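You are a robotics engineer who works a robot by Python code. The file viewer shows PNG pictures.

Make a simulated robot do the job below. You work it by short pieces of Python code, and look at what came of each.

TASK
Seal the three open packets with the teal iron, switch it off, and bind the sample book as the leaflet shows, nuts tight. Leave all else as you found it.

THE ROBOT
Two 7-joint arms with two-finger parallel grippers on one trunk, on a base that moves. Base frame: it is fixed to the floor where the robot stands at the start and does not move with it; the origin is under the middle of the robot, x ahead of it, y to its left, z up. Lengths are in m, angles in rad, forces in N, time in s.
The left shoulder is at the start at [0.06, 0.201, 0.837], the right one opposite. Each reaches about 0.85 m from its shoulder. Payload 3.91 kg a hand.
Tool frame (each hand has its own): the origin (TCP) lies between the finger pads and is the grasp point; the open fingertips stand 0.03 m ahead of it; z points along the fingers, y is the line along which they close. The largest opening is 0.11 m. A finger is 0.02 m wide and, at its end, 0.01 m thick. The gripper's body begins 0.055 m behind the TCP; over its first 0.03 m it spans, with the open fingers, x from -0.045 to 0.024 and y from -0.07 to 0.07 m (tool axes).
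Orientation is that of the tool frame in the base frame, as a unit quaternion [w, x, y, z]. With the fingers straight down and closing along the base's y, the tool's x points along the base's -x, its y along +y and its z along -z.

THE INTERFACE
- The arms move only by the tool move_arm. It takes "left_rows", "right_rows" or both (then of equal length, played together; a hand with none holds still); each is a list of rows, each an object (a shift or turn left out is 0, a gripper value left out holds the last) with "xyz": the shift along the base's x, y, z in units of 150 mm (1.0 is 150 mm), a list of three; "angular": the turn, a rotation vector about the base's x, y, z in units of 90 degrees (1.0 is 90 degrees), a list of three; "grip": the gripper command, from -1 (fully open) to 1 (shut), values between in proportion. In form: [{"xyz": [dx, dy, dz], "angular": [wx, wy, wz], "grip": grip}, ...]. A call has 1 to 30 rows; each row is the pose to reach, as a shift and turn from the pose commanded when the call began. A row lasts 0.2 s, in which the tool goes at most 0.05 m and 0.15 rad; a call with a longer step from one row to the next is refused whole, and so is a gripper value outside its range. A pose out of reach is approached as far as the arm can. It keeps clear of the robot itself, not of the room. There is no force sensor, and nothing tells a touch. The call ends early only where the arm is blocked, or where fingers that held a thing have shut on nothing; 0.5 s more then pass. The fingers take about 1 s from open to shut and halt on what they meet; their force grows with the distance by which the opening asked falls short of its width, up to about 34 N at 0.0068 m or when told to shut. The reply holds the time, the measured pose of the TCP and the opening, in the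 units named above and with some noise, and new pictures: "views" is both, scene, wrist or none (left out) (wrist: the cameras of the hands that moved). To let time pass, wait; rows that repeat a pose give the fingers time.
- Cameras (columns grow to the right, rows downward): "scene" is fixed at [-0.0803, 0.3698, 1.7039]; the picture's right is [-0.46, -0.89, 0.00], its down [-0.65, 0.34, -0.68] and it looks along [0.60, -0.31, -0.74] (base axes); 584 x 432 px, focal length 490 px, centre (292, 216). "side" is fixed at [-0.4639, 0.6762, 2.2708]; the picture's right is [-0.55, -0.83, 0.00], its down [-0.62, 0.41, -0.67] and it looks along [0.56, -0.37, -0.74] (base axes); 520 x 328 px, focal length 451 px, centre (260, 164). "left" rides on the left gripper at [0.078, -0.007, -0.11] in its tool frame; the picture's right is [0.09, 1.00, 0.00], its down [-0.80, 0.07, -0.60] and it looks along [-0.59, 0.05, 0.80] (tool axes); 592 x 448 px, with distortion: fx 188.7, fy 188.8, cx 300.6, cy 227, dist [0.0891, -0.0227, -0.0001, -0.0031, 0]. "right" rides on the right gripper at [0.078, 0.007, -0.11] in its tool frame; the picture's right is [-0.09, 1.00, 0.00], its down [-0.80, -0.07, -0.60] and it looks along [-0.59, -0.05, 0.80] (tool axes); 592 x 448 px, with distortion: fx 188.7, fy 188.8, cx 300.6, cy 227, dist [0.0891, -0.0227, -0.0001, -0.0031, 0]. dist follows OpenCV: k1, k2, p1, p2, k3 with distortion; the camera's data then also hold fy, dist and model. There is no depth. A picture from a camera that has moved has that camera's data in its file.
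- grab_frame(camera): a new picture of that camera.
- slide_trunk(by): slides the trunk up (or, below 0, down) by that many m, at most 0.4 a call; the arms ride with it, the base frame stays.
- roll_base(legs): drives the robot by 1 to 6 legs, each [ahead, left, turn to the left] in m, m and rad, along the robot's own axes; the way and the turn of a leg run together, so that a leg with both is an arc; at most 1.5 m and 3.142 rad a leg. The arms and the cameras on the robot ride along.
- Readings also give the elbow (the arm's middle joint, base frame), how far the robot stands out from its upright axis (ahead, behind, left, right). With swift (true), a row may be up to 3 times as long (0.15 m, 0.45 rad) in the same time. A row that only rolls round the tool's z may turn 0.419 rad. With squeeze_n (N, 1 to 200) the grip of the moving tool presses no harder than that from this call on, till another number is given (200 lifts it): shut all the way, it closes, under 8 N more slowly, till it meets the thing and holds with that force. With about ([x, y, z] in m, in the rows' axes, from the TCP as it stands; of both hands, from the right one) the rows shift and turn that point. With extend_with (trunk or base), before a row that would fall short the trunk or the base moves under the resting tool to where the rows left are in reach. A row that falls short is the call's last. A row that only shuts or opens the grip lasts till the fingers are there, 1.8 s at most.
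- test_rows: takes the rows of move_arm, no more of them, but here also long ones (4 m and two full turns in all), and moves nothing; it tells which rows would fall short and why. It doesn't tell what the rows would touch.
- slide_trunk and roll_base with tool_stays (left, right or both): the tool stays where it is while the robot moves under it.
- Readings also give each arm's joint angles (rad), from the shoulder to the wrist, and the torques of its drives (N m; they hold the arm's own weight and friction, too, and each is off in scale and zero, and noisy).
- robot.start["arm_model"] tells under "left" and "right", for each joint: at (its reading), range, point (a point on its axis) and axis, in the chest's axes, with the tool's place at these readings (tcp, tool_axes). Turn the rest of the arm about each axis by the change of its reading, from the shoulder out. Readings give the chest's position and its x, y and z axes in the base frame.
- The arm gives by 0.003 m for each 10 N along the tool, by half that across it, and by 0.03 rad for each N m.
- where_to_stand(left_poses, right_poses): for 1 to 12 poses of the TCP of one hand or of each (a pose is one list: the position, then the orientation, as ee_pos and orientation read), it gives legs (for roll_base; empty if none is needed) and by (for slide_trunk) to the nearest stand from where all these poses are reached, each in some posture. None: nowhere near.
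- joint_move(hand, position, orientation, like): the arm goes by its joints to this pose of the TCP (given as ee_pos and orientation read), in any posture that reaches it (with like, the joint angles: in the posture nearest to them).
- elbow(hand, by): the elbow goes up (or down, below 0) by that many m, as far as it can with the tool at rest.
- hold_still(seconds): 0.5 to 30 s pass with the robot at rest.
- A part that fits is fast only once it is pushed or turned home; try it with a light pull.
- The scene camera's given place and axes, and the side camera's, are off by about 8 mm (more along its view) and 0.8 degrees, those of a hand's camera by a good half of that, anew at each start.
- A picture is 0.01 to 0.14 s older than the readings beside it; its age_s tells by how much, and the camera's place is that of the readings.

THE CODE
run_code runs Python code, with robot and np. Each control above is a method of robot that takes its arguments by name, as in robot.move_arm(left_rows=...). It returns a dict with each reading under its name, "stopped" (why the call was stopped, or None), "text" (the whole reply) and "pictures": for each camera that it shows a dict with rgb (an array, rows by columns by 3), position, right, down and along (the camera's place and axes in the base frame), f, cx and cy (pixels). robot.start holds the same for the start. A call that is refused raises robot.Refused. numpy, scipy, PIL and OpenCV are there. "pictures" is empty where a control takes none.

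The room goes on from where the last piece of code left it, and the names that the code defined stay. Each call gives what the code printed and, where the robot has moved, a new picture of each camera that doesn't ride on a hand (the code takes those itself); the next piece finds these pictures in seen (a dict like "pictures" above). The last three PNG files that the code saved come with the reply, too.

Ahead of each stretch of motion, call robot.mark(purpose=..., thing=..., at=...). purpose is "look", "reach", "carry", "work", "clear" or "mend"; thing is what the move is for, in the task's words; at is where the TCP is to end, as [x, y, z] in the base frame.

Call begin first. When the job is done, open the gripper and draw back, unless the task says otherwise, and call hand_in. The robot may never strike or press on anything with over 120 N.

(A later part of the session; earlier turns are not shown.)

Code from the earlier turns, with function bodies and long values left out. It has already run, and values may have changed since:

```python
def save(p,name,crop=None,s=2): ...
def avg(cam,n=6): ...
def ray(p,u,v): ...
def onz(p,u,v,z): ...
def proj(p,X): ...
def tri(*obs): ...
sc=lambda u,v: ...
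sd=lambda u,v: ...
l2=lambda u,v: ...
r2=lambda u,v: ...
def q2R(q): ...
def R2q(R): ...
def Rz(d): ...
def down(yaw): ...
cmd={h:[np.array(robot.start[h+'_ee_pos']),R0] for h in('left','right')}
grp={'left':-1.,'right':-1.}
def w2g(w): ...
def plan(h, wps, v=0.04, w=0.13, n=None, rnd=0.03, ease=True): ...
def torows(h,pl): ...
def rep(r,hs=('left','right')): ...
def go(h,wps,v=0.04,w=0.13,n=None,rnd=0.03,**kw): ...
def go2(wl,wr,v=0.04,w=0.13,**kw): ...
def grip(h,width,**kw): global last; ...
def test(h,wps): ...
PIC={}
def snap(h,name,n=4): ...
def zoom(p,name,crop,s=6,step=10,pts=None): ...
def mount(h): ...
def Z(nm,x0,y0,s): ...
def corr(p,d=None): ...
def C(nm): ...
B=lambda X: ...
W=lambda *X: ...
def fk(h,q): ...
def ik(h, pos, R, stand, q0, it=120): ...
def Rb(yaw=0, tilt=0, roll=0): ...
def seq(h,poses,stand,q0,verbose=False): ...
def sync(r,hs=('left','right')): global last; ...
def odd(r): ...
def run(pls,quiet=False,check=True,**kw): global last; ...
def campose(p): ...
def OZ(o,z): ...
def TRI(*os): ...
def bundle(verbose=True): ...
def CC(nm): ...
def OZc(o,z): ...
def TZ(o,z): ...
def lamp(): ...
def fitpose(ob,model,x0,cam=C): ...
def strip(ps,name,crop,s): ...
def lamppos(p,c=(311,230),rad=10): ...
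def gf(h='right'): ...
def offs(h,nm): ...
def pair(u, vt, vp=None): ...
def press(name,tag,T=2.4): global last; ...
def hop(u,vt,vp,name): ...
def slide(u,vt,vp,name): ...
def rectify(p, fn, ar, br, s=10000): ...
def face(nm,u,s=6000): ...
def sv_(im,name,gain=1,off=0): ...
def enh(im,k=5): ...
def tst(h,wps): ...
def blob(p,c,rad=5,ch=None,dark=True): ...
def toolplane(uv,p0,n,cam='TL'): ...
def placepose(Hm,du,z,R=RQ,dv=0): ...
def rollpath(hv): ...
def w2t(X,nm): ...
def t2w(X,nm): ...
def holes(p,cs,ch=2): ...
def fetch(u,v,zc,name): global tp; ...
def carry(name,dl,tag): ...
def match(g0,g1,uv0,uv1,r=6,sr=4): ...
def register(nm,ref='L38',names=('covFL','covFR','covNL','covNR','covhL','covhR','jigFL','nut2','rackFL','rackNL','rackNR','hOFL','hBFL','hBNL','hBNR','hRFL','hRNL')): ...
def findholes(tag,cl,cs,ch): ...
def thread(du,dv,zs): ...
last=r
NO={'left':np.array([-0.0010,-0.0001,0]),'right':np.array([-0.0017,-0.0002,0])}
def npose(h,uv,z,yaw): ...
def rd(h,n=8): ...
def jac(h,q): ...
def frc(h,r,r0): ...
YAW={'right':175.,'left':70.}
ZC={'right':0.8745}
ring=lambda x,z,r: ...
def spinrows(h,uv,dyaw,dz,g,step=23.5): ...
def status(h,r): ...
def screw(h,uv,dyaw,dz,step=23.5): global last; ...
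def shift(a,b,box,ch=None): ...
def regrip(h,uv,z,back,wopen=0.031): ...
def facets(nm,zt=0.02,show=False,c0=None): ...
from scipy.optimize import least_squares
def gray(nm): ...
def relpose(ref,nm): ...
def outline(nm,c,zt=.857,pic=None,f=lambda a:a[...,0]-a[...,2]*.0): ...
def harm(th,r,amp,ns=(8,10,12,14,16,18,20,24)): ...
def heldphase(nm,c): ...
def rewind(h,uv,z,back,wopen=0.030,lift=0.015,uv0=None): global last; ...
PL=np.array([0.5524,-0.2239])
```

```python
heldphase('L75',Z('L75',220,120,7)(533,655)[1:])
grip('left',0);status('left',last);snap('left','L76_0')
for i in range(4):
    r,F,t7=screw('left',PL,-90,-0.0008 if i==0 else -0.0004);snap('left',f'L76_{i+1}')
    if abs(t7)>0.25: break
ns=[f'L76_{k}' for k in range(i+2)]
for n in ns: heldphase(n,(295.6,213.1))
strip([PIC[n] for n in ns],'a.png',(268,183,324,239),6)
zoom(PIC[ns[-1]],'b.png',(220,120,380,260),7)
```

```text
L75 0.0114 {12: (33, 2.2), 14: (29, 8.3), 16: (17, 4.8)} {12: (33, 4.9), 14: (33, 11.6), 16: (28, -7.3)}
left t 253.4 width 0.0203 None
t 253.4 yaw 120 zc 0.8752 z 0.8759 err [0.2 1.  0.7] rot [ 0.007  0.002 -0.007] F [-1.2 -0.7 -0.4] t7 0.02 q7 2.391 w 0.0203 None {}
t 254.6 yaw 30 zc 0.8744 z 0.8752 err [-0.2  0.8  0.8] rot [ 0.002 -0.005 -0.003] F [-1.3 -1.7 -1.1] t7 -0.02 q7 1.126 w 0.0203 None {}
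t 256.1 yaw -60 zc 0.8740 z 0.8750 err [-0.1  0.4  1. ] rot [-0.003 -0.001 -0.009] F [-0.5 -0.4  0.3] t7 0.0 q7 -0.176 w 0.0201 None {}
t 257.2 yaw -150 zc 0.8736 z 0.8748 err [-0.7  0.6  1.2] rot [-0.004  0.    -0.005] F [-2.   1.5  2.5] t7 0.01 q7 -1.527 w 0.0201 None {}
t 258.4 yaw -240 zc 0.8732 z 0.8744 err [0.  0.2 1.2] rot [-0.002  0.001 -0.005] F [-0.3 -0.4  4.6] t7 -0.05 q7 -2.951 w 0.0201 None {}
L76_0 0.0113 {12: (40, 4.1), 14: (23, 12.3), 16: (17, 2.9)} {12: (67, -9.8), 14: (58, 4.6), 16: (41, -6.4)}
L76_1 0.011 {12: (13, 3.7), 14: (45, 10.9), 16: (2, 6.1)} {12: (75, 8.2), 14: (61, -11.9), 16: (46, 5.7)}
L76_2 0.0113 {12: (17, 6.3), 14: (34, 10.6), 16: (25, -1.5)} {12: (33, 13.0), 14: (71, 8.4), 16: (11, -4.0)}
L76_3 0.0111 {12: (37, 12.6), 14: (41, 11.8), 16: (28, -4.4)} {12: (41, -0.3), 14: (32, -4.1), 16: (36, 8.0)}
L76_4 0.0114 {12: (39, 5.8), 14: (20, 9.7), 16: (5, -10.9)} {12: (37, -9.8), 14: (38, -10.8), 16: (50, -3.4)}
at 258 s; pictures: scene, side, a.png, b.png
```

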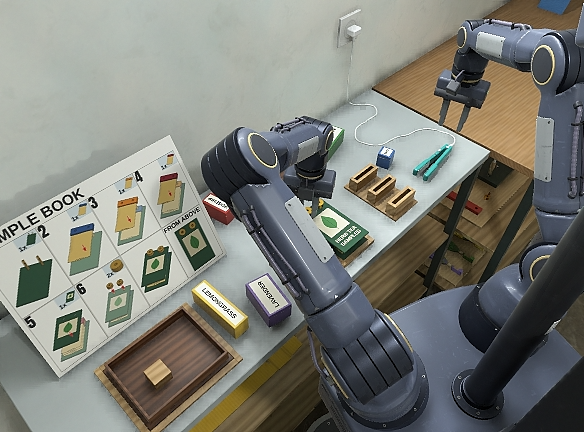

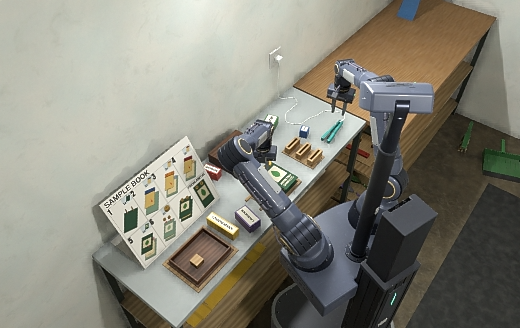

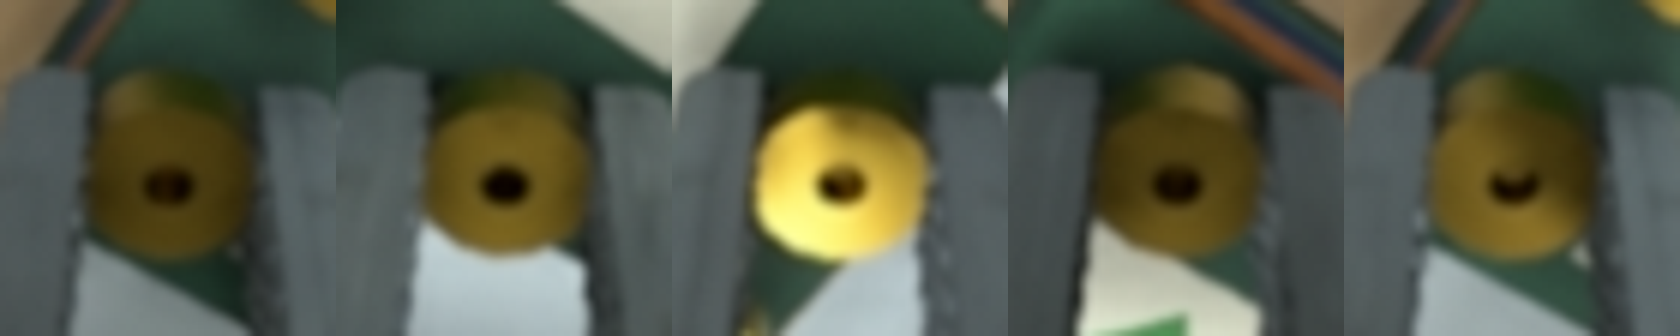

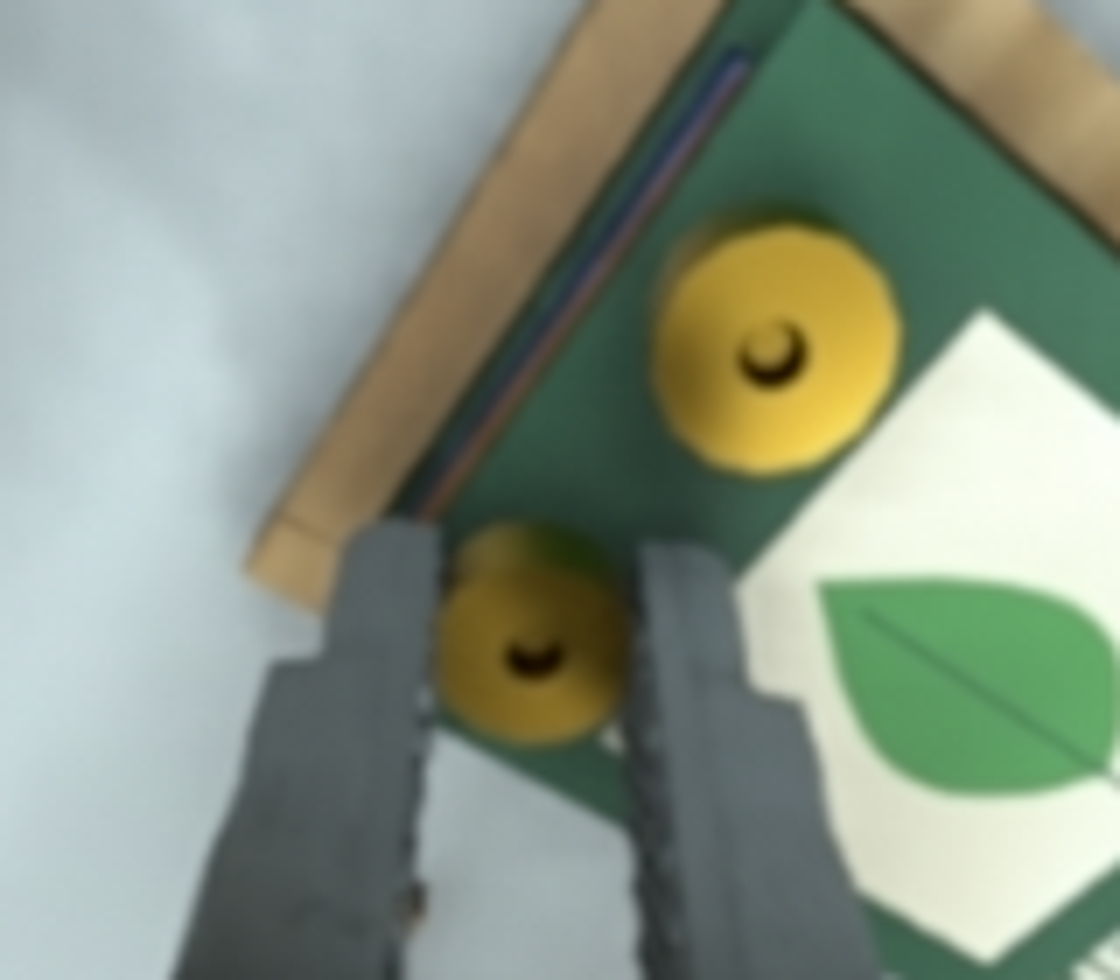

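```python
robot.mark(purpose='work',thing='nut',at=[float(x) for x in npose('left',PL,0.873,120)[0]])
rewind('left',PL,0.8738,360)
grip('left',0);status('left',last);snap('left','L77_0')
for i in range(4):
    r,F,t7=screw('left',PL,-90,-0.0008 if i==0 else -0.0004);snap('left',f'L77_{i+1}')
    if abs(t7)>0.25: break
ns=[f'L77_{k}' for k in range(i+2)]
for n in ns: heldphase(n,(295.6,212.8))
strip([PIC[n] for n in ns],'a.png',(268,183,324,239),6)
zoom(PIC[ns[-1]],'b.png',(220,120,380,260),7)
```

```text
t 263.1 yaw 120 zc 0.8738 z 0.8758 err [-1.5  0.4  2. ] rot [ 0.005  0.002 -0.   ] F [-0.4 -0.9 -0.4] t7 -0.09 q7 2.419 w 0.0303 None {}
left t 263.9 width 0.0204 None
t 263.9 yaw 120 zc 0.8738 z 0.8759 err [-1.2  0.5  2.1] rot [ 0.002 -0.001 -0.   ] F [-0.5 -1.4 -0.2] t7 -0.03 q7 2.417 w 0.0204 None {}
t 265.2 yaw 30 zc 0.8730 z 0.8739 err [0.1 0.3 0.9] rot [-0.    -0.004 -0.003] F [-4.2  0.5 -0.7] t7 -0.03 q7 1.147 w 0.0204 None {}
t 266.5 yaw -60 zc 0.8726 z 0.8742 err [-0.6 -1.4  1.6] rot [-0.008 -0.003 -0.009] F [-3.9  0.7 -0.2] t7 -0.02 q7 -0.157 w 0.0204 None {}
t 267.7 yaw -150 zc 0.8722 z 0.8741 err [-1.  -0.6  1.9] rot [-0.009  0.005 -0.008] F [-0.7  1.1  5. ] t7 -0.01 q7 -1.52 w 0.0204 None {}
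t 268.9 yaw -240 zc 0.8718 z 0.8733 err [-0.9  1.1  1.5] rot [-0.001  0.003  0.008] F [-0.4 -0.5  3.3] t7 -0.29 q7 -2.932 w 0.0204 None {}
L77_0 0.0113 {12: (51, 5.5), 14: (62, 12.5), 16: (39, -6.9)} {12: (51, -13.8), 14: (19, -0.9), 16: (83, -6.9)}
L77_1 0.011 {12: (32, 1.1), 14: (36, 12.8), 16: (23, 0.4)} {12: (49, 6.8), 14: (45, 10.7), 16: (51, 8.2)}
L77_2 0.0113 {12: (18, 7.9), 14: (27, 11.4), 16: (19, 0.7)} {12: (43, -14.3), 14: (71, 8.9), 16: (22, -1.4)}
L77_3 0.0111 {12: (15, -8.1), 14: (36, -11.8), 16: (21, 0.1)} {12: (43, 1.5), 14: (38, -3.2), 16: (37, 7.8)}
L77_4 0.0114 {12: (47, 4.2), 14: (40, 6.5), 16: (17, -4.8)} {12: (32, 4.1), 14: (28, -6.7), 16: (19, -2.4)}
at 269 s; pictures: scene, side, a.png, b.png
```

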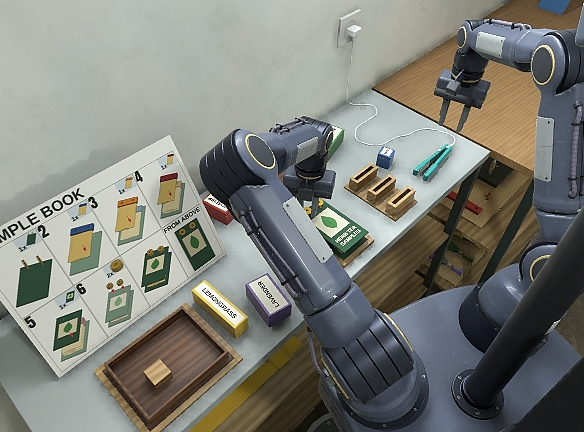

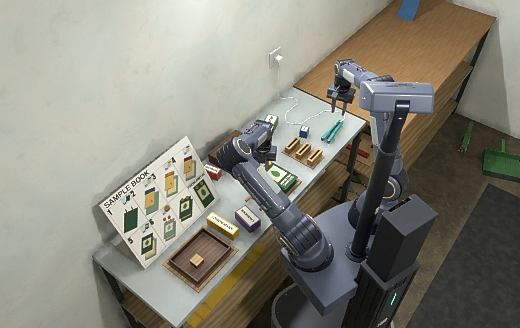

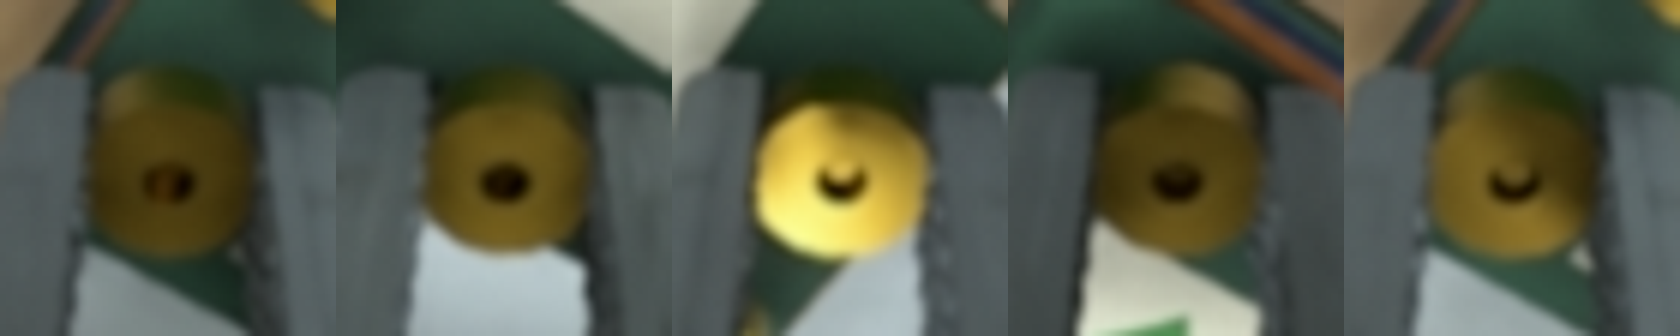

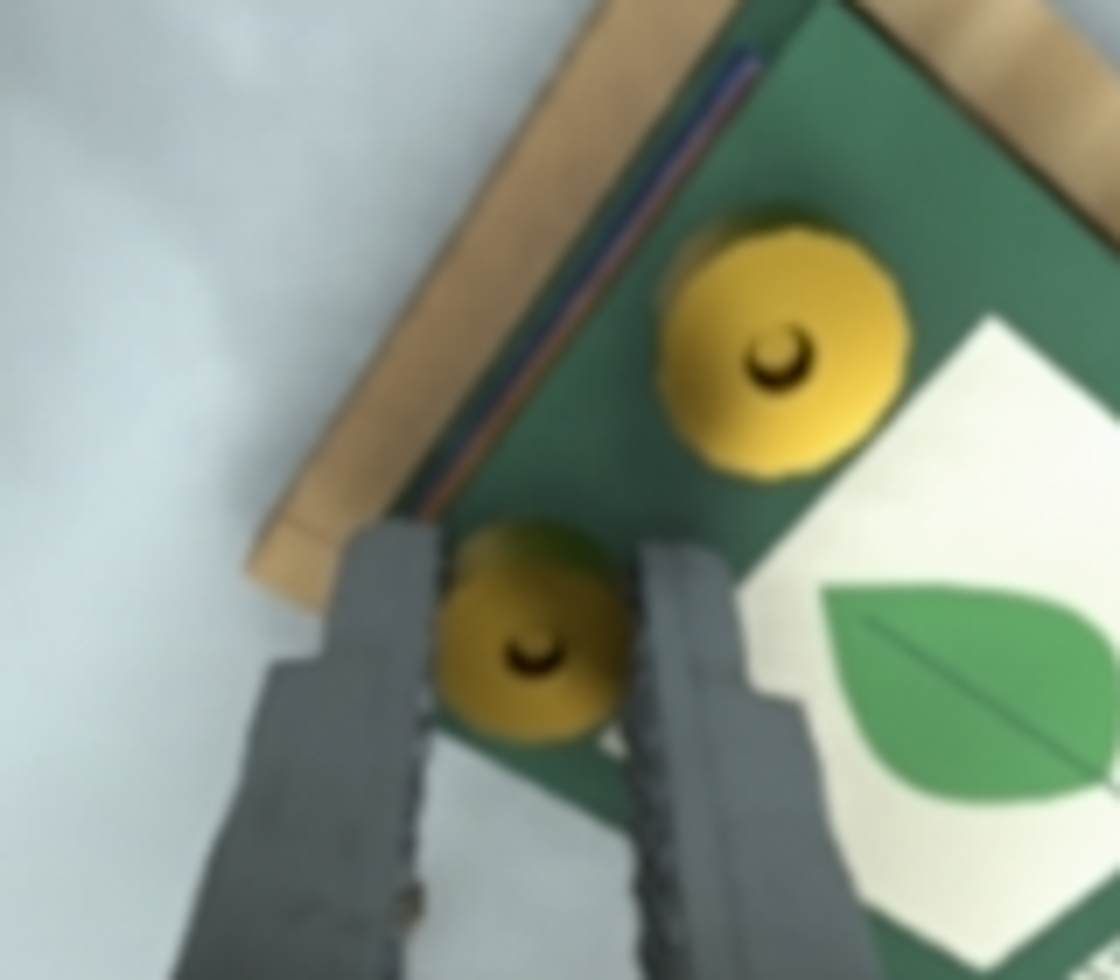

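```python
print([l for l in last['text'].split('\n') if 'allow' in l])
r,F,t7=screw('left',PL,-8,0);snap('left','L78');heldphase('L78',(295.6,212.8))
zoom(PIC['L78'],'b.png',(220,120,380,260),7)
```

```text
["left joints allow a turn about the tool's z of: [0.175, -6.283]"]
t 269.5 yaw -248 zc 0.8718 z 0.8746 err [ 0.5 -1.5  2.8] rot [-0.002  0.001  0.005] F [-1.6  1.3  6. ] t7 -0.46 q7 -3.005 w 0.0203 None {}
L78 0.0114 {12: (33, 3.6), 14: (46, 9.6), 16: (13, -10.0)} {12: (36, 12.7), 14: (72, -11.2), 16: (32, -1.6)}
at 270 s; pictures: scene, side, b.png
```

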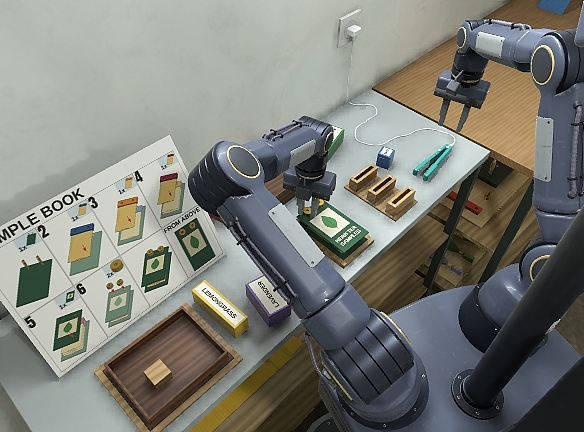

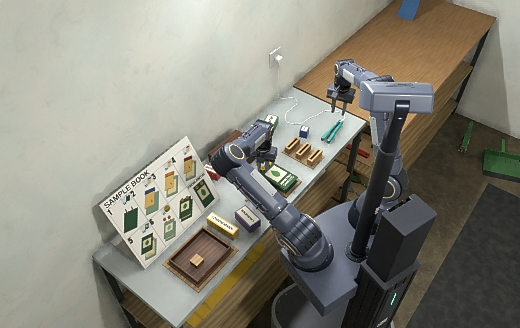

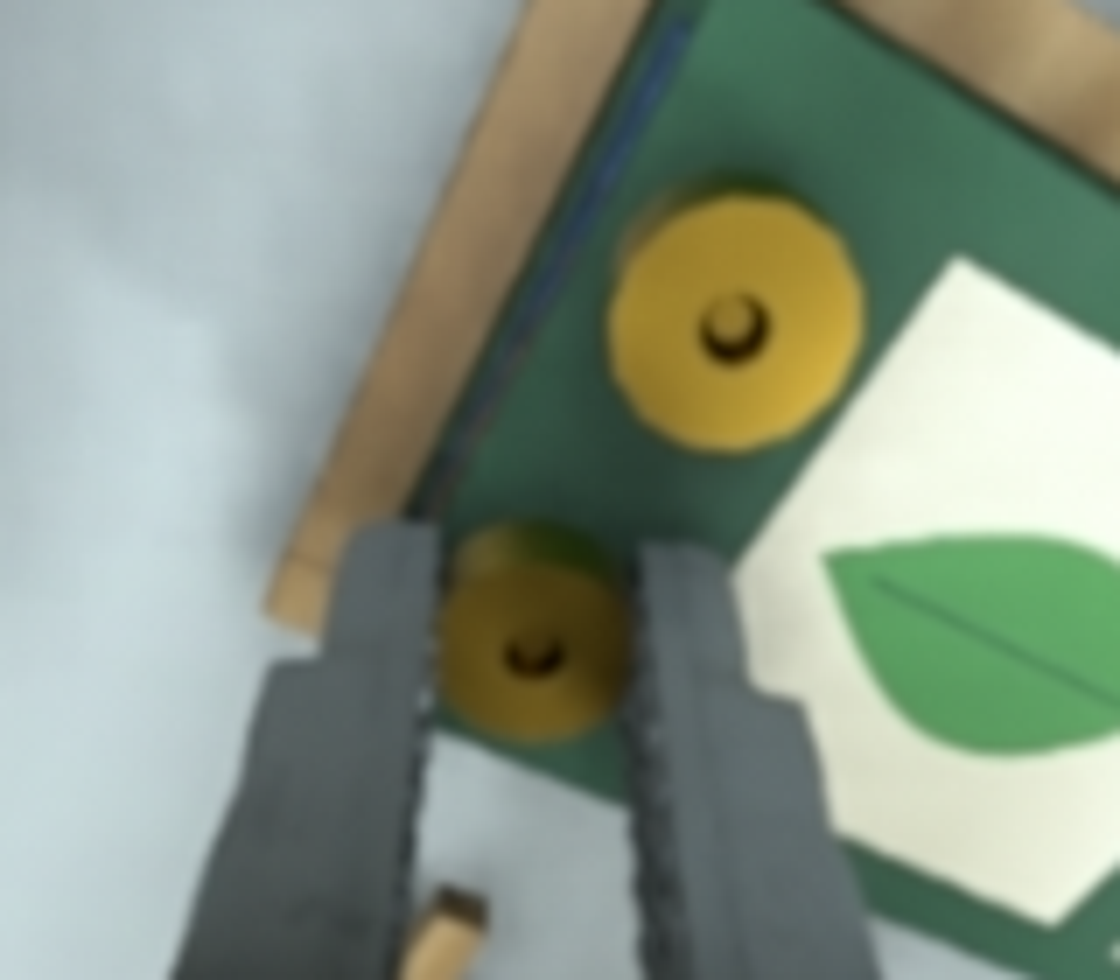

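```python
robot.mark(purpose='work',thing='nut',at=[float(x) for x in npose('left',PL,0.873,120)[0]])
rewind('left',PL,0.8730,135)
grip('left',0);status('left',last);snap('left','L79_0')
for i in range(2):
    r,F,t7=screw('left',PL,-13,0);snap('left',f'L79_{i+1}')
    if abs(t7)>0.9: break
ns=[f'L79_{k}' for k in range(i+2)]
for n in ns: heldphase(n,(295.6,212.8))
strip([PIC[n] for n in ns],'a.png',(268,183,324,239),8)
zoom(PIC[ns[-1]],'b.png',(200,120,380,280),6)
```

```text
t 272.4 yaw -113 zc 0.8730 z 0.8715 err [ 1.   1.2 -1.5] rot [-0.005  0.006 -0.003] F [-3.2 -2.6  5.3] t7 0.04 q7 -0.846 w 0.0304 None {}
left t 273.2 width 0.0206 None
t 273.2 yaw -113 zc 0.8730 z 0.8717 err [ 1.2  1.1 -1.3] rot [-0.003  0.009  0.   ] F [-3.7 -1.9  5.9] t7 0.01 q7 -0.843 w 0.0206 None {}
t 273.9 yaw -126 zc 0.8730 z 0.8724 err [-0.1  0.5 -0.6] rot [-0.001  0.004  0.008] F [-6.  -2.9  6.2] t7 -0.29 q7 -1.04 w 0.0213 None {}
t 274.4 yaw -139 zc 0.8730 z 0.8732 err [-0.3  0.7  0.2] rot [0.    0.    0.005] F [-7.4 -0.8  6.3] t7 -0.22 q7 -1.243 w 0.022 None {}
L79_0 0.011 {12: (6, 1.1), 14: (15, 0.3), 16: (5, -9.0)} {12: (55, 10.1), 14: (32, -11.1), 16: (5, 7.6)}
L79_1 0.0118 {12: (19, -3.8), 14: (13, 7.9), 16: (3, -5.5)} {12: (83, 7.3), 14: (77, 12.7), 16: (63, -3.5)}
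L79_2 0.0126 {12: (10, 13.9), 14: (17, 11.6), 16: (11, -4.7)} {12: (34, -8.3), 14: (50, 2.7), 16: (27, -1.3)}
at 274 s; pictures: scene, side, a.png, b.png
```

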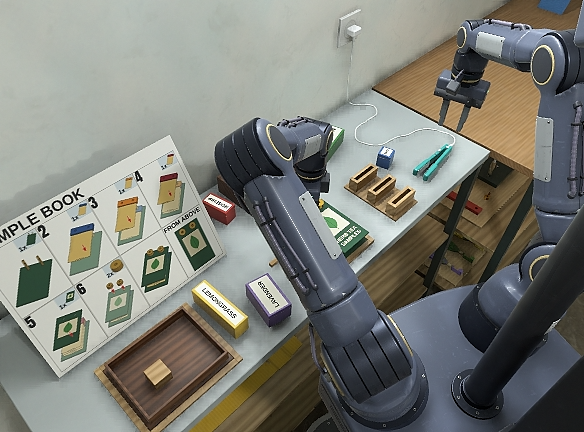

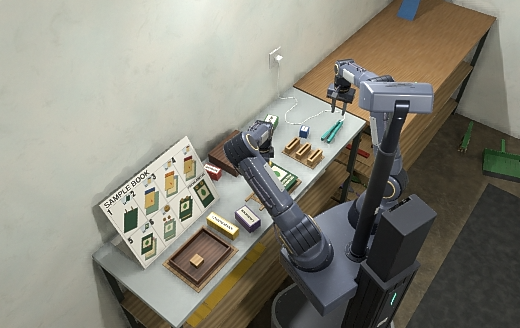

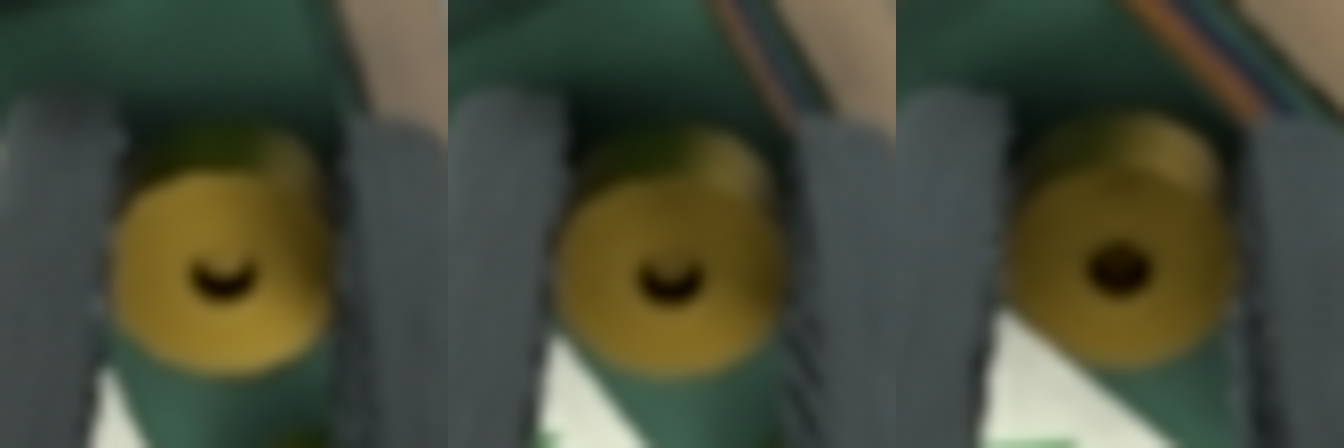

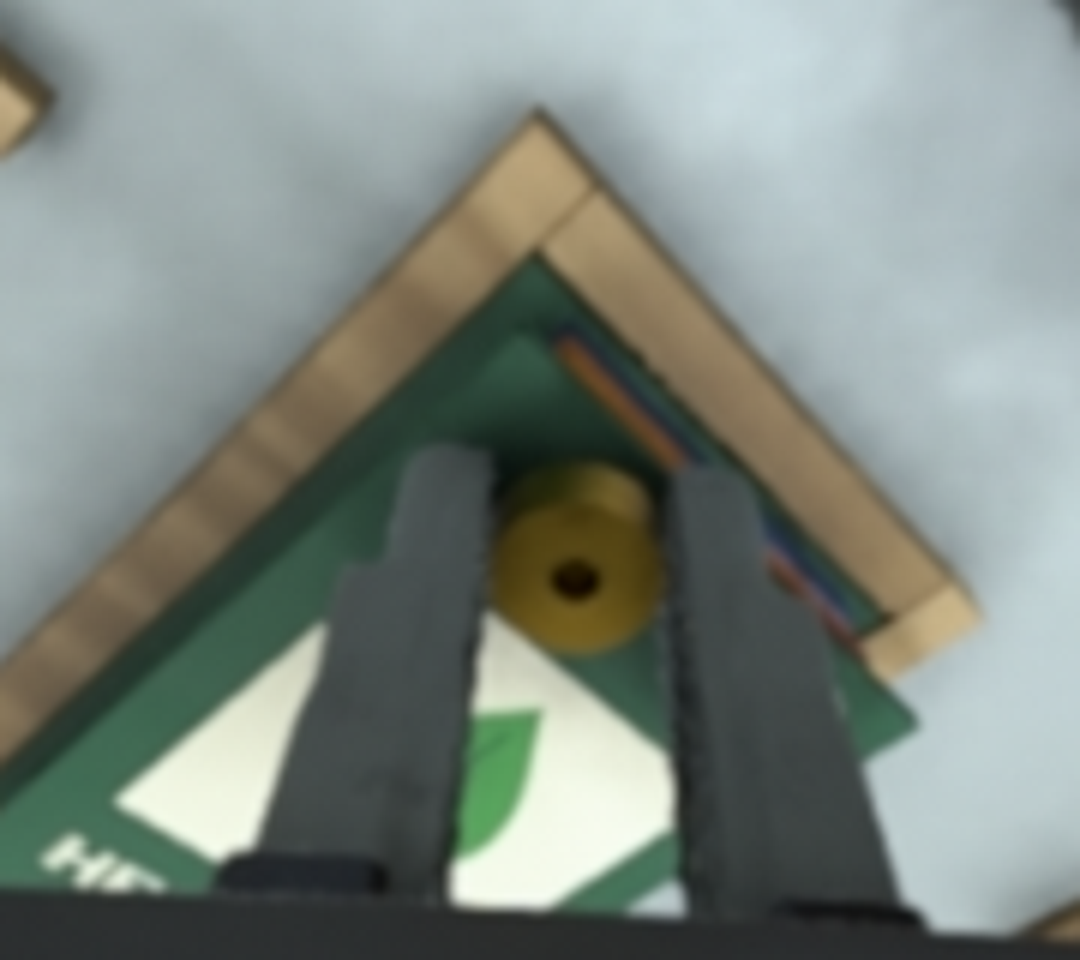

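```python
def phase(nm,c,zt=0.0195,world=False):
    h=PIC[nm]['cam'];pt=C(nm) if world else C('TR' if h=='right' else 'TL');c=np.array(c,float)
    f=lambda a:a[...,0]-a[...,2]
    for it in range(3):
        th,r,amp=outline(nm,c,zt,pic=pt,f=f)
        s=least_squares(lambda x:(x[0]+x[1]*np.cos(th)+x[2]*np.sin(th)-r)*np.minimum(amp/np.median(amp),1),[.0113,0,0],loss='soft_l1',f_scale=1e-4).x
        c=proj(pt,np.array([onz(pt,c[0],c[1],zt)+W(s[1],s[2],0)]))[0]
    print(nm,np.round(c,1),round(s[0],4),harm(th,r,amp,(12,14,16)))
for n,c in(('L77_3',(295.6,212.8)),('L77_4',(295.6,212.8)),('L78',(295.6,212.8)),('L79_0',(295.5,216.8)),('L79_1',(295.5,216.8)),('L79_2',(295.5,216))):phase(n,c)
for nm,c in(('L71',(694,226)),('L73',(885,510)),('L74',(775,360)),('L75',(773,350)),('L76_4',(772,353)),('L77_4',(780,357)),('L78',(734,327))):phase(nm,Z(nm,220,120,7)(*c)[1:],.856,True)
```

```text
L77_3 [296.1 212.5] 0.0112 {12: (10, -11.0), 14: (20, -10.3), 16: (9, -0.9)}
L77_4 [295.7 213.3] 0.0113 {12: (52, 4.5), 14: (45, 7.2), 16: (20, -3.9)}
L78 [295.8 213.2] 0.0113 {12: (41, 3.9), 14: (47, 10.0), 16: (17, 10.9)}
L79_0 [295.5 217.2] 0.0115 {12: (19, -5.4), 14: (48, 11.8), 16: (13, 4.0)}
L79_1 [295.5 217.5] 0.0115 {12: (22, 2.6), 14: (42, 7.7), 16: (13, -2.3)}
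L79_2 [295.8 216.1] 0.0113 {12: (16, -7.3), 14: (24, -5.2), 16: (12, 9.8)}
L71 [318.8 152.2] 0.0115 {12: (10, -4.4), 14: (46, -3.2), 16: (6, -3.6)}
L73 [345.9 192.4] 0.0113 {12: (25, 11.8), 14: (26, -1.7), 16: (3, -3.1)}
L74 [330.4 171.7] 0.0114 {12: (7, 0.3), 14: (60, -3.2), 16: (8, 7.2)}
L75 [330.2 170.1] 0.0113 {12: (9, -13.6), 14: (42, -3.8), 16: (9, 8.9)}
L76_4 [330.1 170.5] 0.0113 {12: (11, 5.8), 14: (58, -3.2), 16: (2, 10.8)}
L77_4 [331.1 171. ] 0.0114 {12: (8, 3.7), 14: (64, -4.0), 16: (12, -11.0)}
L78 [324.5 166.8] 0.0114 {12: (8, 11.8), 14: (63, -3.7), 16: (4, 2.6)}
at 274 s; pictures: none, as the robot has not moved
```

```python
PR2=np.array([0.5521,-0.2637])
p2,R2=npose('left',PR2,0.8738,-70)
robot.mark(purpose='reach',thing='nut',at=[float(x) for x in p2])
grip('left',0.031)
assert last['left_gripper_width']>0.028
go('left',[(W(*PL,0.896),Rb(-128)),(W(*PR2,0.896),Rb(-82)),(p2,R2)],v=0.02,rnd=0.005)
YAW['left']=-70.;ZC['left']=0.8738;status('left',last)
snap('left','L80')
zoom(PIC['L80'],'b.png',(200,120,380,280),6)
phase('L80',(295.5,214))
```

```text
left t 275.4 width 0.0307 None
left t 278.0 pos [0.6079, -0.0734, 0.874] err mm [ 0.4 -0.6  0.2] rot err [ 0.001  0.002 -0.002] w 0.0307 
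   q [-0.29, 0.908, 0.169, 1.452, -0.545, 1.011, -0.148] tq [-4.01, -11.71, 1.97, -5.51, -0.2, 0.02, 0.04]
t 278.0 yaw -70 zc 0.8738 z 0.8740 err [ 0.2 -0.7  0.2] rot [ 0.001  0.002 -0.002] F [-2.4 -2.3  5.4] t7 0.04 q7 -0.148 w 0.0307 None {}
L80 [295.4 214.6] 0.012 {12: (31, 0.1), 14: (63, -8.2), 16: (29, -10.3)}
at 278 s; pictures: scene, side, b.png
```

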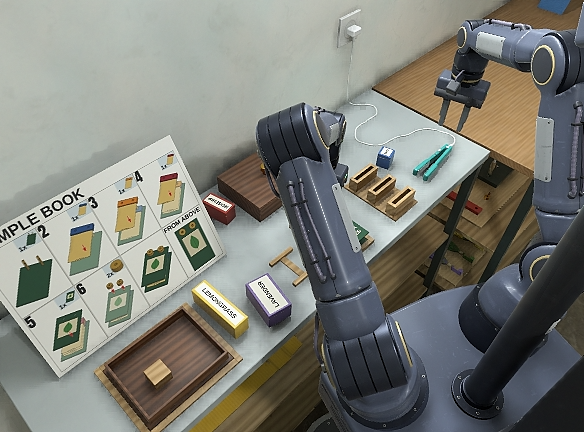

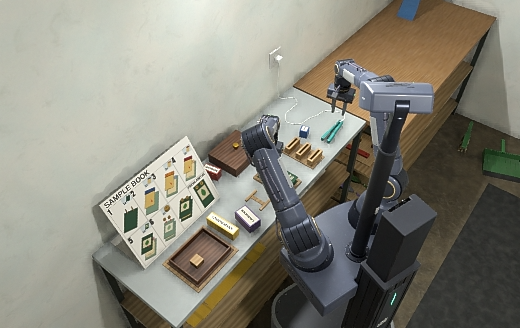

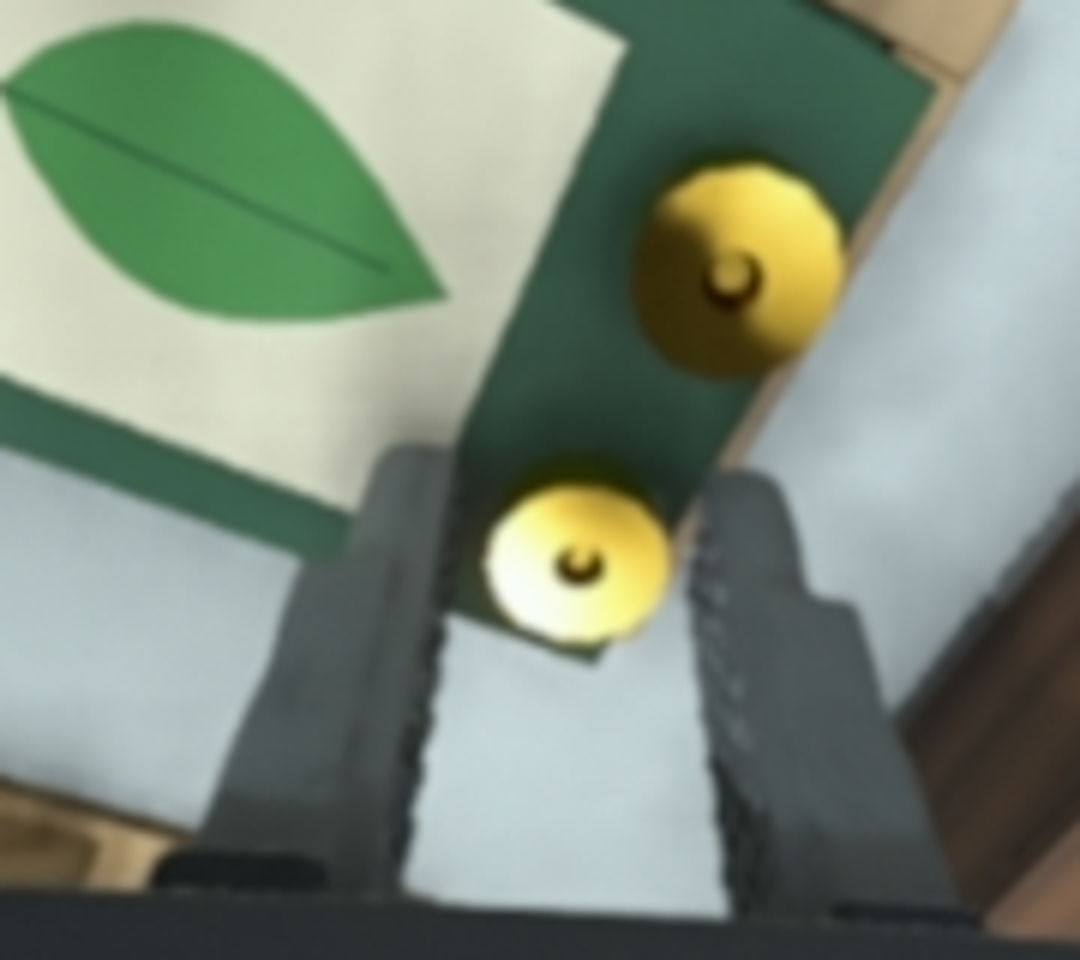

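```python
robot.mark(purpose='work',thing='nut',at=[float(x) for x in p2])
phase('L80',Z('L80',200,120,6)(733,278)[1:],.856,True)
grip('left',0);status('left',last);snap('left','L81_0');phase('L81_0',(295.5,214.6))
for i,d in enumerate((-38.5,-13,-13)):
    r,F,t7=screw('left',PR2,d,-0.0002);snap('left',f'L81_{i+1}');phase(f'L81_{i+1}',(295.5,214.6))
    if abs(t7)>0.9: break
ns=[f'L81_{k}' for k in range(i+2)]
strip([PIC[n] for n in ns],'a.png',(268,183,324,239),7)
zoom(PIC[ns[-1]],'b.png',(200,120,380,280),6)
```

```text
L80 [322.1 166.1] 0.0111 {12: (57, -7.0), 14: (68, 3.8), 16: (20, 7.5)}
left t 278.8 width 0.0218 None
t 278.8 yaw -70 zc 0.8738 z 0.8742 err [ 0.4 -0.6  0.4] rot [-0.     0.004 -0.002] F [-3.  -2.5  6.2] t7 0.08 q7 -0.148 w 0.0218 None {}
L81_0 [294.9 214.5] 0.0121 {12: (44, 1.8), 14: (40, -7.4), 16: (34, -9.4)}
t 279.6 yaw -108 zc 0.8736 z 0.8754 err [-0.3  0.5  1.8] rot [-0.001 -0.001  0.002] F [-5.1  0.1  6.4] t7 -0.24 q7 -0.723 w 0.0221 None {}
L81_1 [295.6 214. ] 0.0114 {12: (27, -4.7), 14: (28, -10.3), 16: (11, -1.0)}
t 280.2 yaw -122 zc 0.8734 z 0.8736 err [0.2 0.5 0.2] rot [-0.    -0.003  0.001] F [-5.7 -1.3  4.9] t7 -0.13 q7 -0.932 w 0.0213 None {}
L81_2 [295.6 215.2] 0.0114 {12: (39, -14.9), 14: (31, 5.2), 16: (22, -3.4)}
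t 280.9 yaw -134 zc 0.8732 z 0.8735 err [0.4 0.3 0.3] rot [ 0.003 -0.001  0.001] F [-3.9 -0.8  6.7] t7 -0.21 q7 -1.14 w 0.0199 None {}
L81_3 [295.7 215. ] 0.0112 {12: (21, 11.3), 14: (52, -6.8), 16: (15, 6.8)}
at 281 s; pictures: scene, side, a.png, b.png
```

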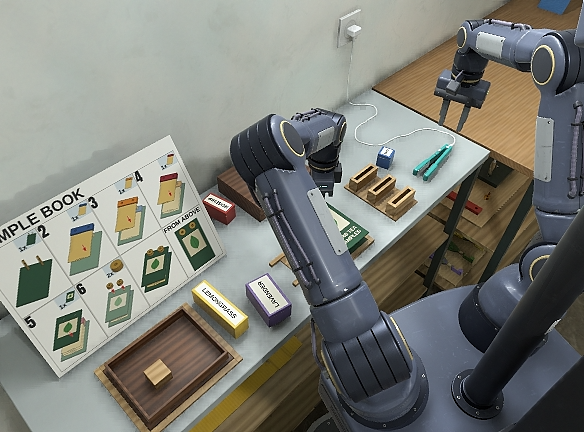

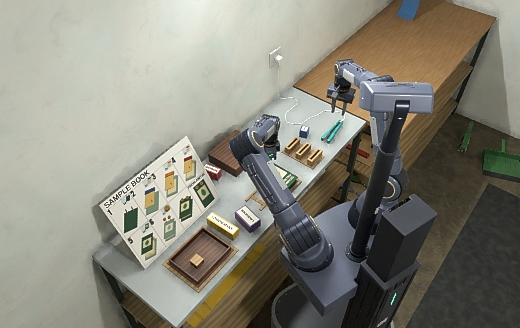

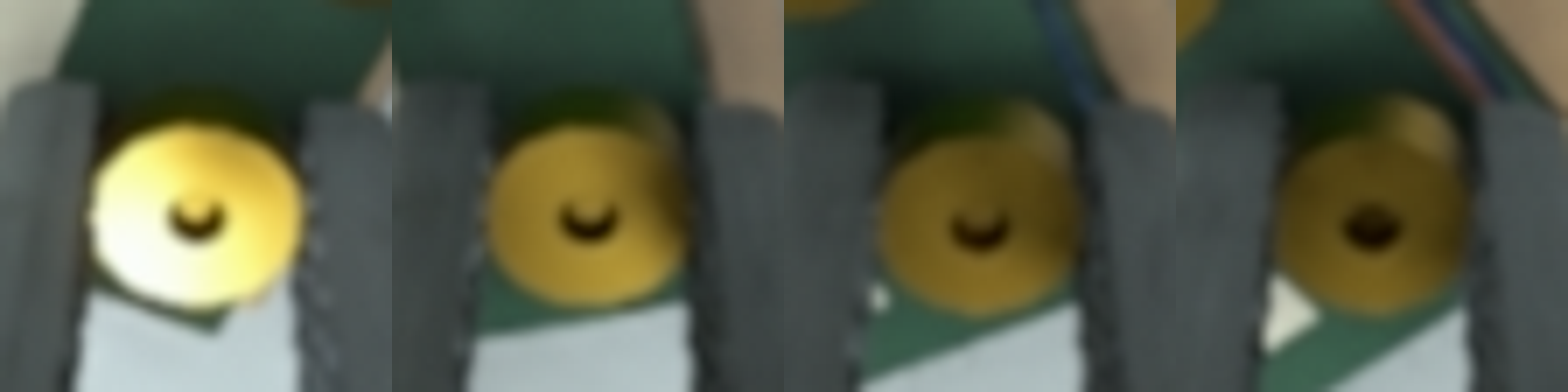

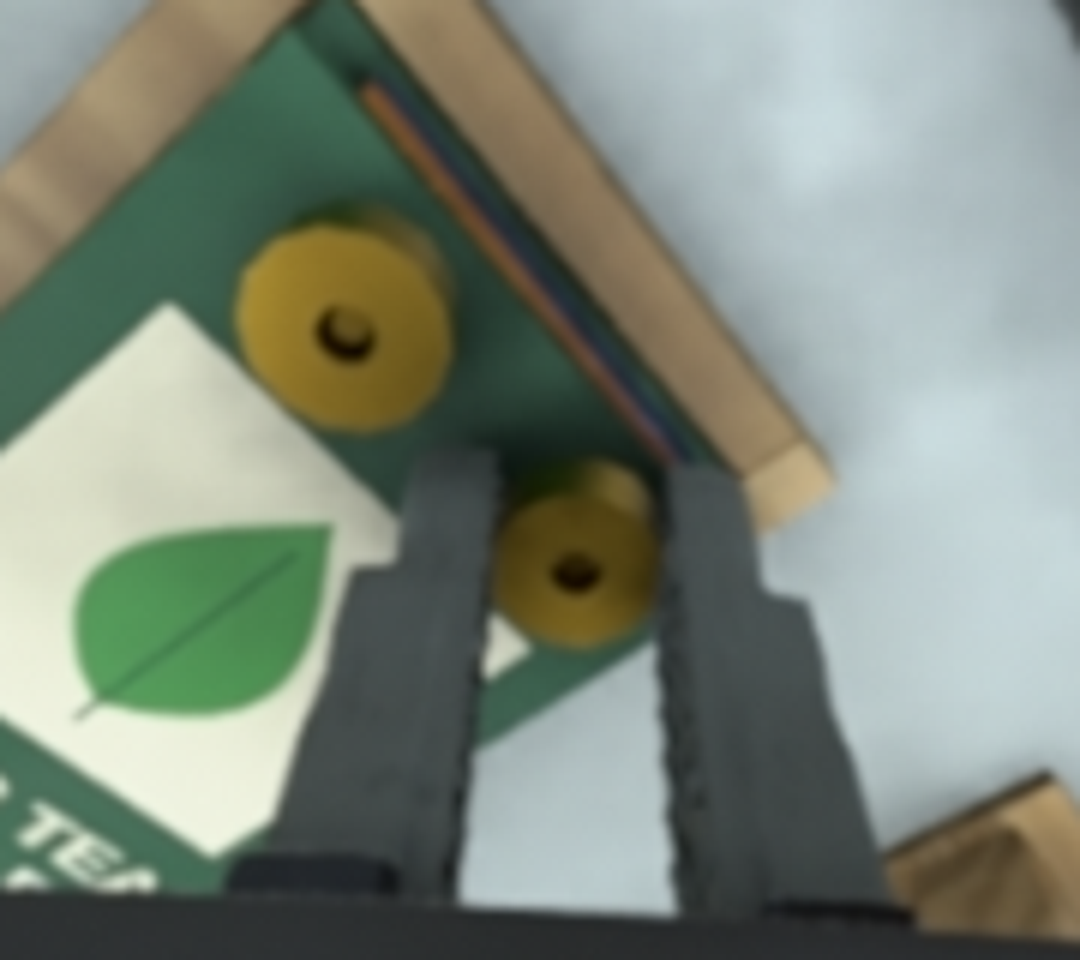

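```python
pk=W(0.42,0.0,1.0)
robot.mark(purpose='clear',thing='sample book',at=[float(x) for x in pk])
grip('left',0.031)
assert last['left_gripper_width']>0.028
r=go('left',[(W(*PR2,0.915),Rb(-134.5),0.031),(W(0.52,-0.20,0.97),Rb(-115),0.07),(pk,Rb(-70),0.08)])
snap('left','L82');snap('right','R82');snap('scene','S82');snap('side','D82')
strip([PIC['S1'],PIC['S82']],'a.png',(0,0,584,432),1.5)
zoom(PIC['S82'],'b.png',(270,110,480,290),5)
zoom(PIC['R82'],'c.png',(0,0,592,448),2)
```

```text
left t 281.6 width 0.0316 None
left t 284.3 pos [0.3957, 0.1354, 1.0009] err mm [-2.1  0.7  0.9] rot err [-0.004  0.002 -0.001] w 0.0803 
   q [0.12, -0.089, 0.253, 2.182, -0.36, 1.117, -0.593] tq [-1.0, -3.21, 1.08, -7.06, -0.22, 0.22, 0.06]
at 284 s; pictures: scene, side, a.png, b.png, c.png
```

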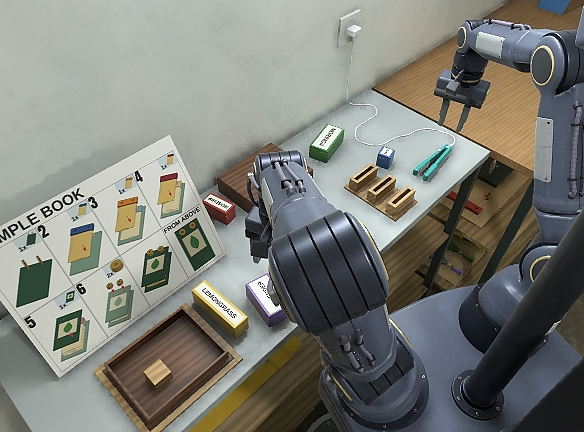

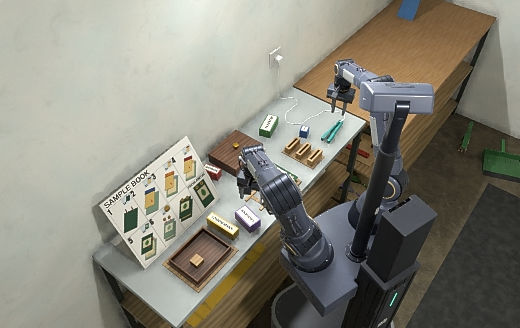

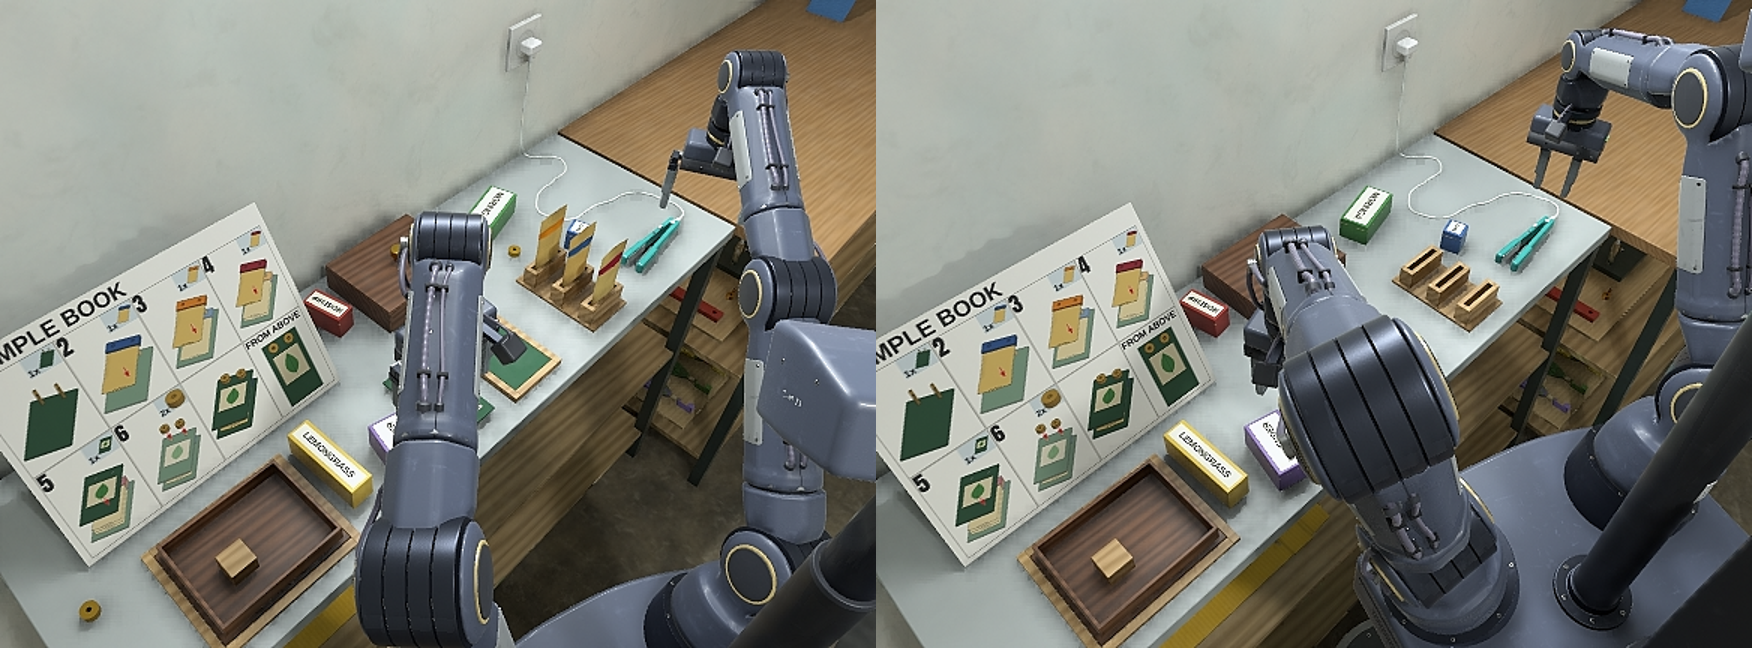

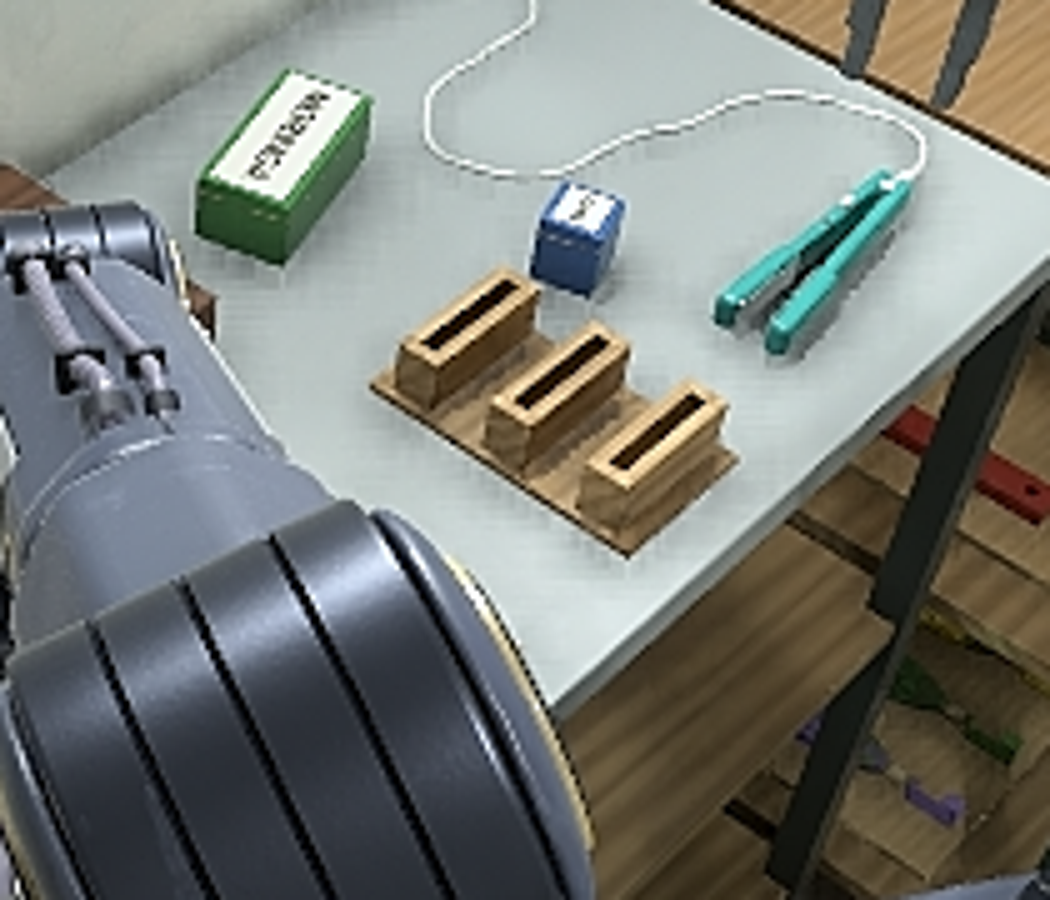

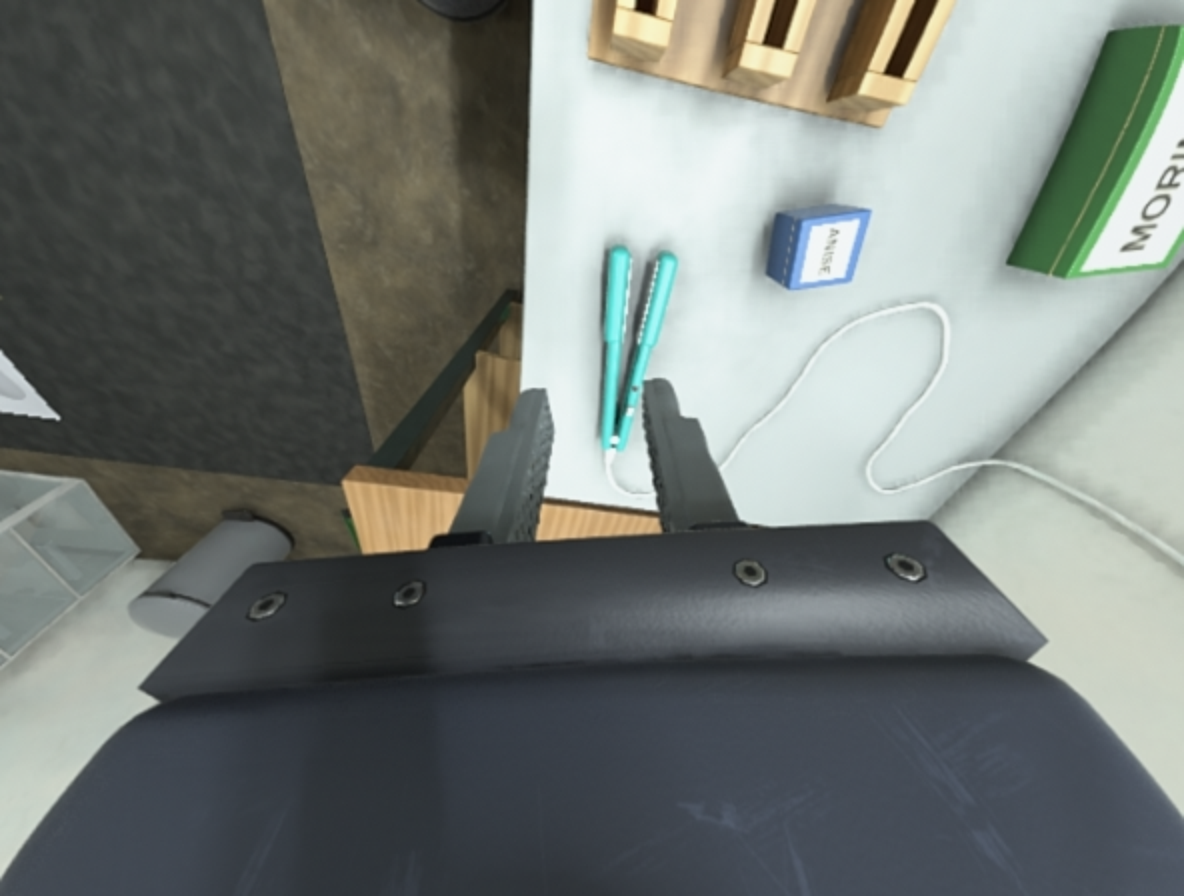

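```python
zoom(PIC['L82'],'a.png',(0,0,592,448),2)
c=proj(C('L82'),np.array([W(0.50,-0.245,0.84)]))[0];print(c)
zoom(PIC['L82'],'b.png',(int(c[0]-80),int(c[1]-55),int(c[0]+80),int(c[1]+55)),7)
zoom(PIC['R82'],'c.png',(285,160,345,240),10)
```

```text
[282.6646 278.9877]
at 284 s; pictures: a.png, b.png, c.png
```

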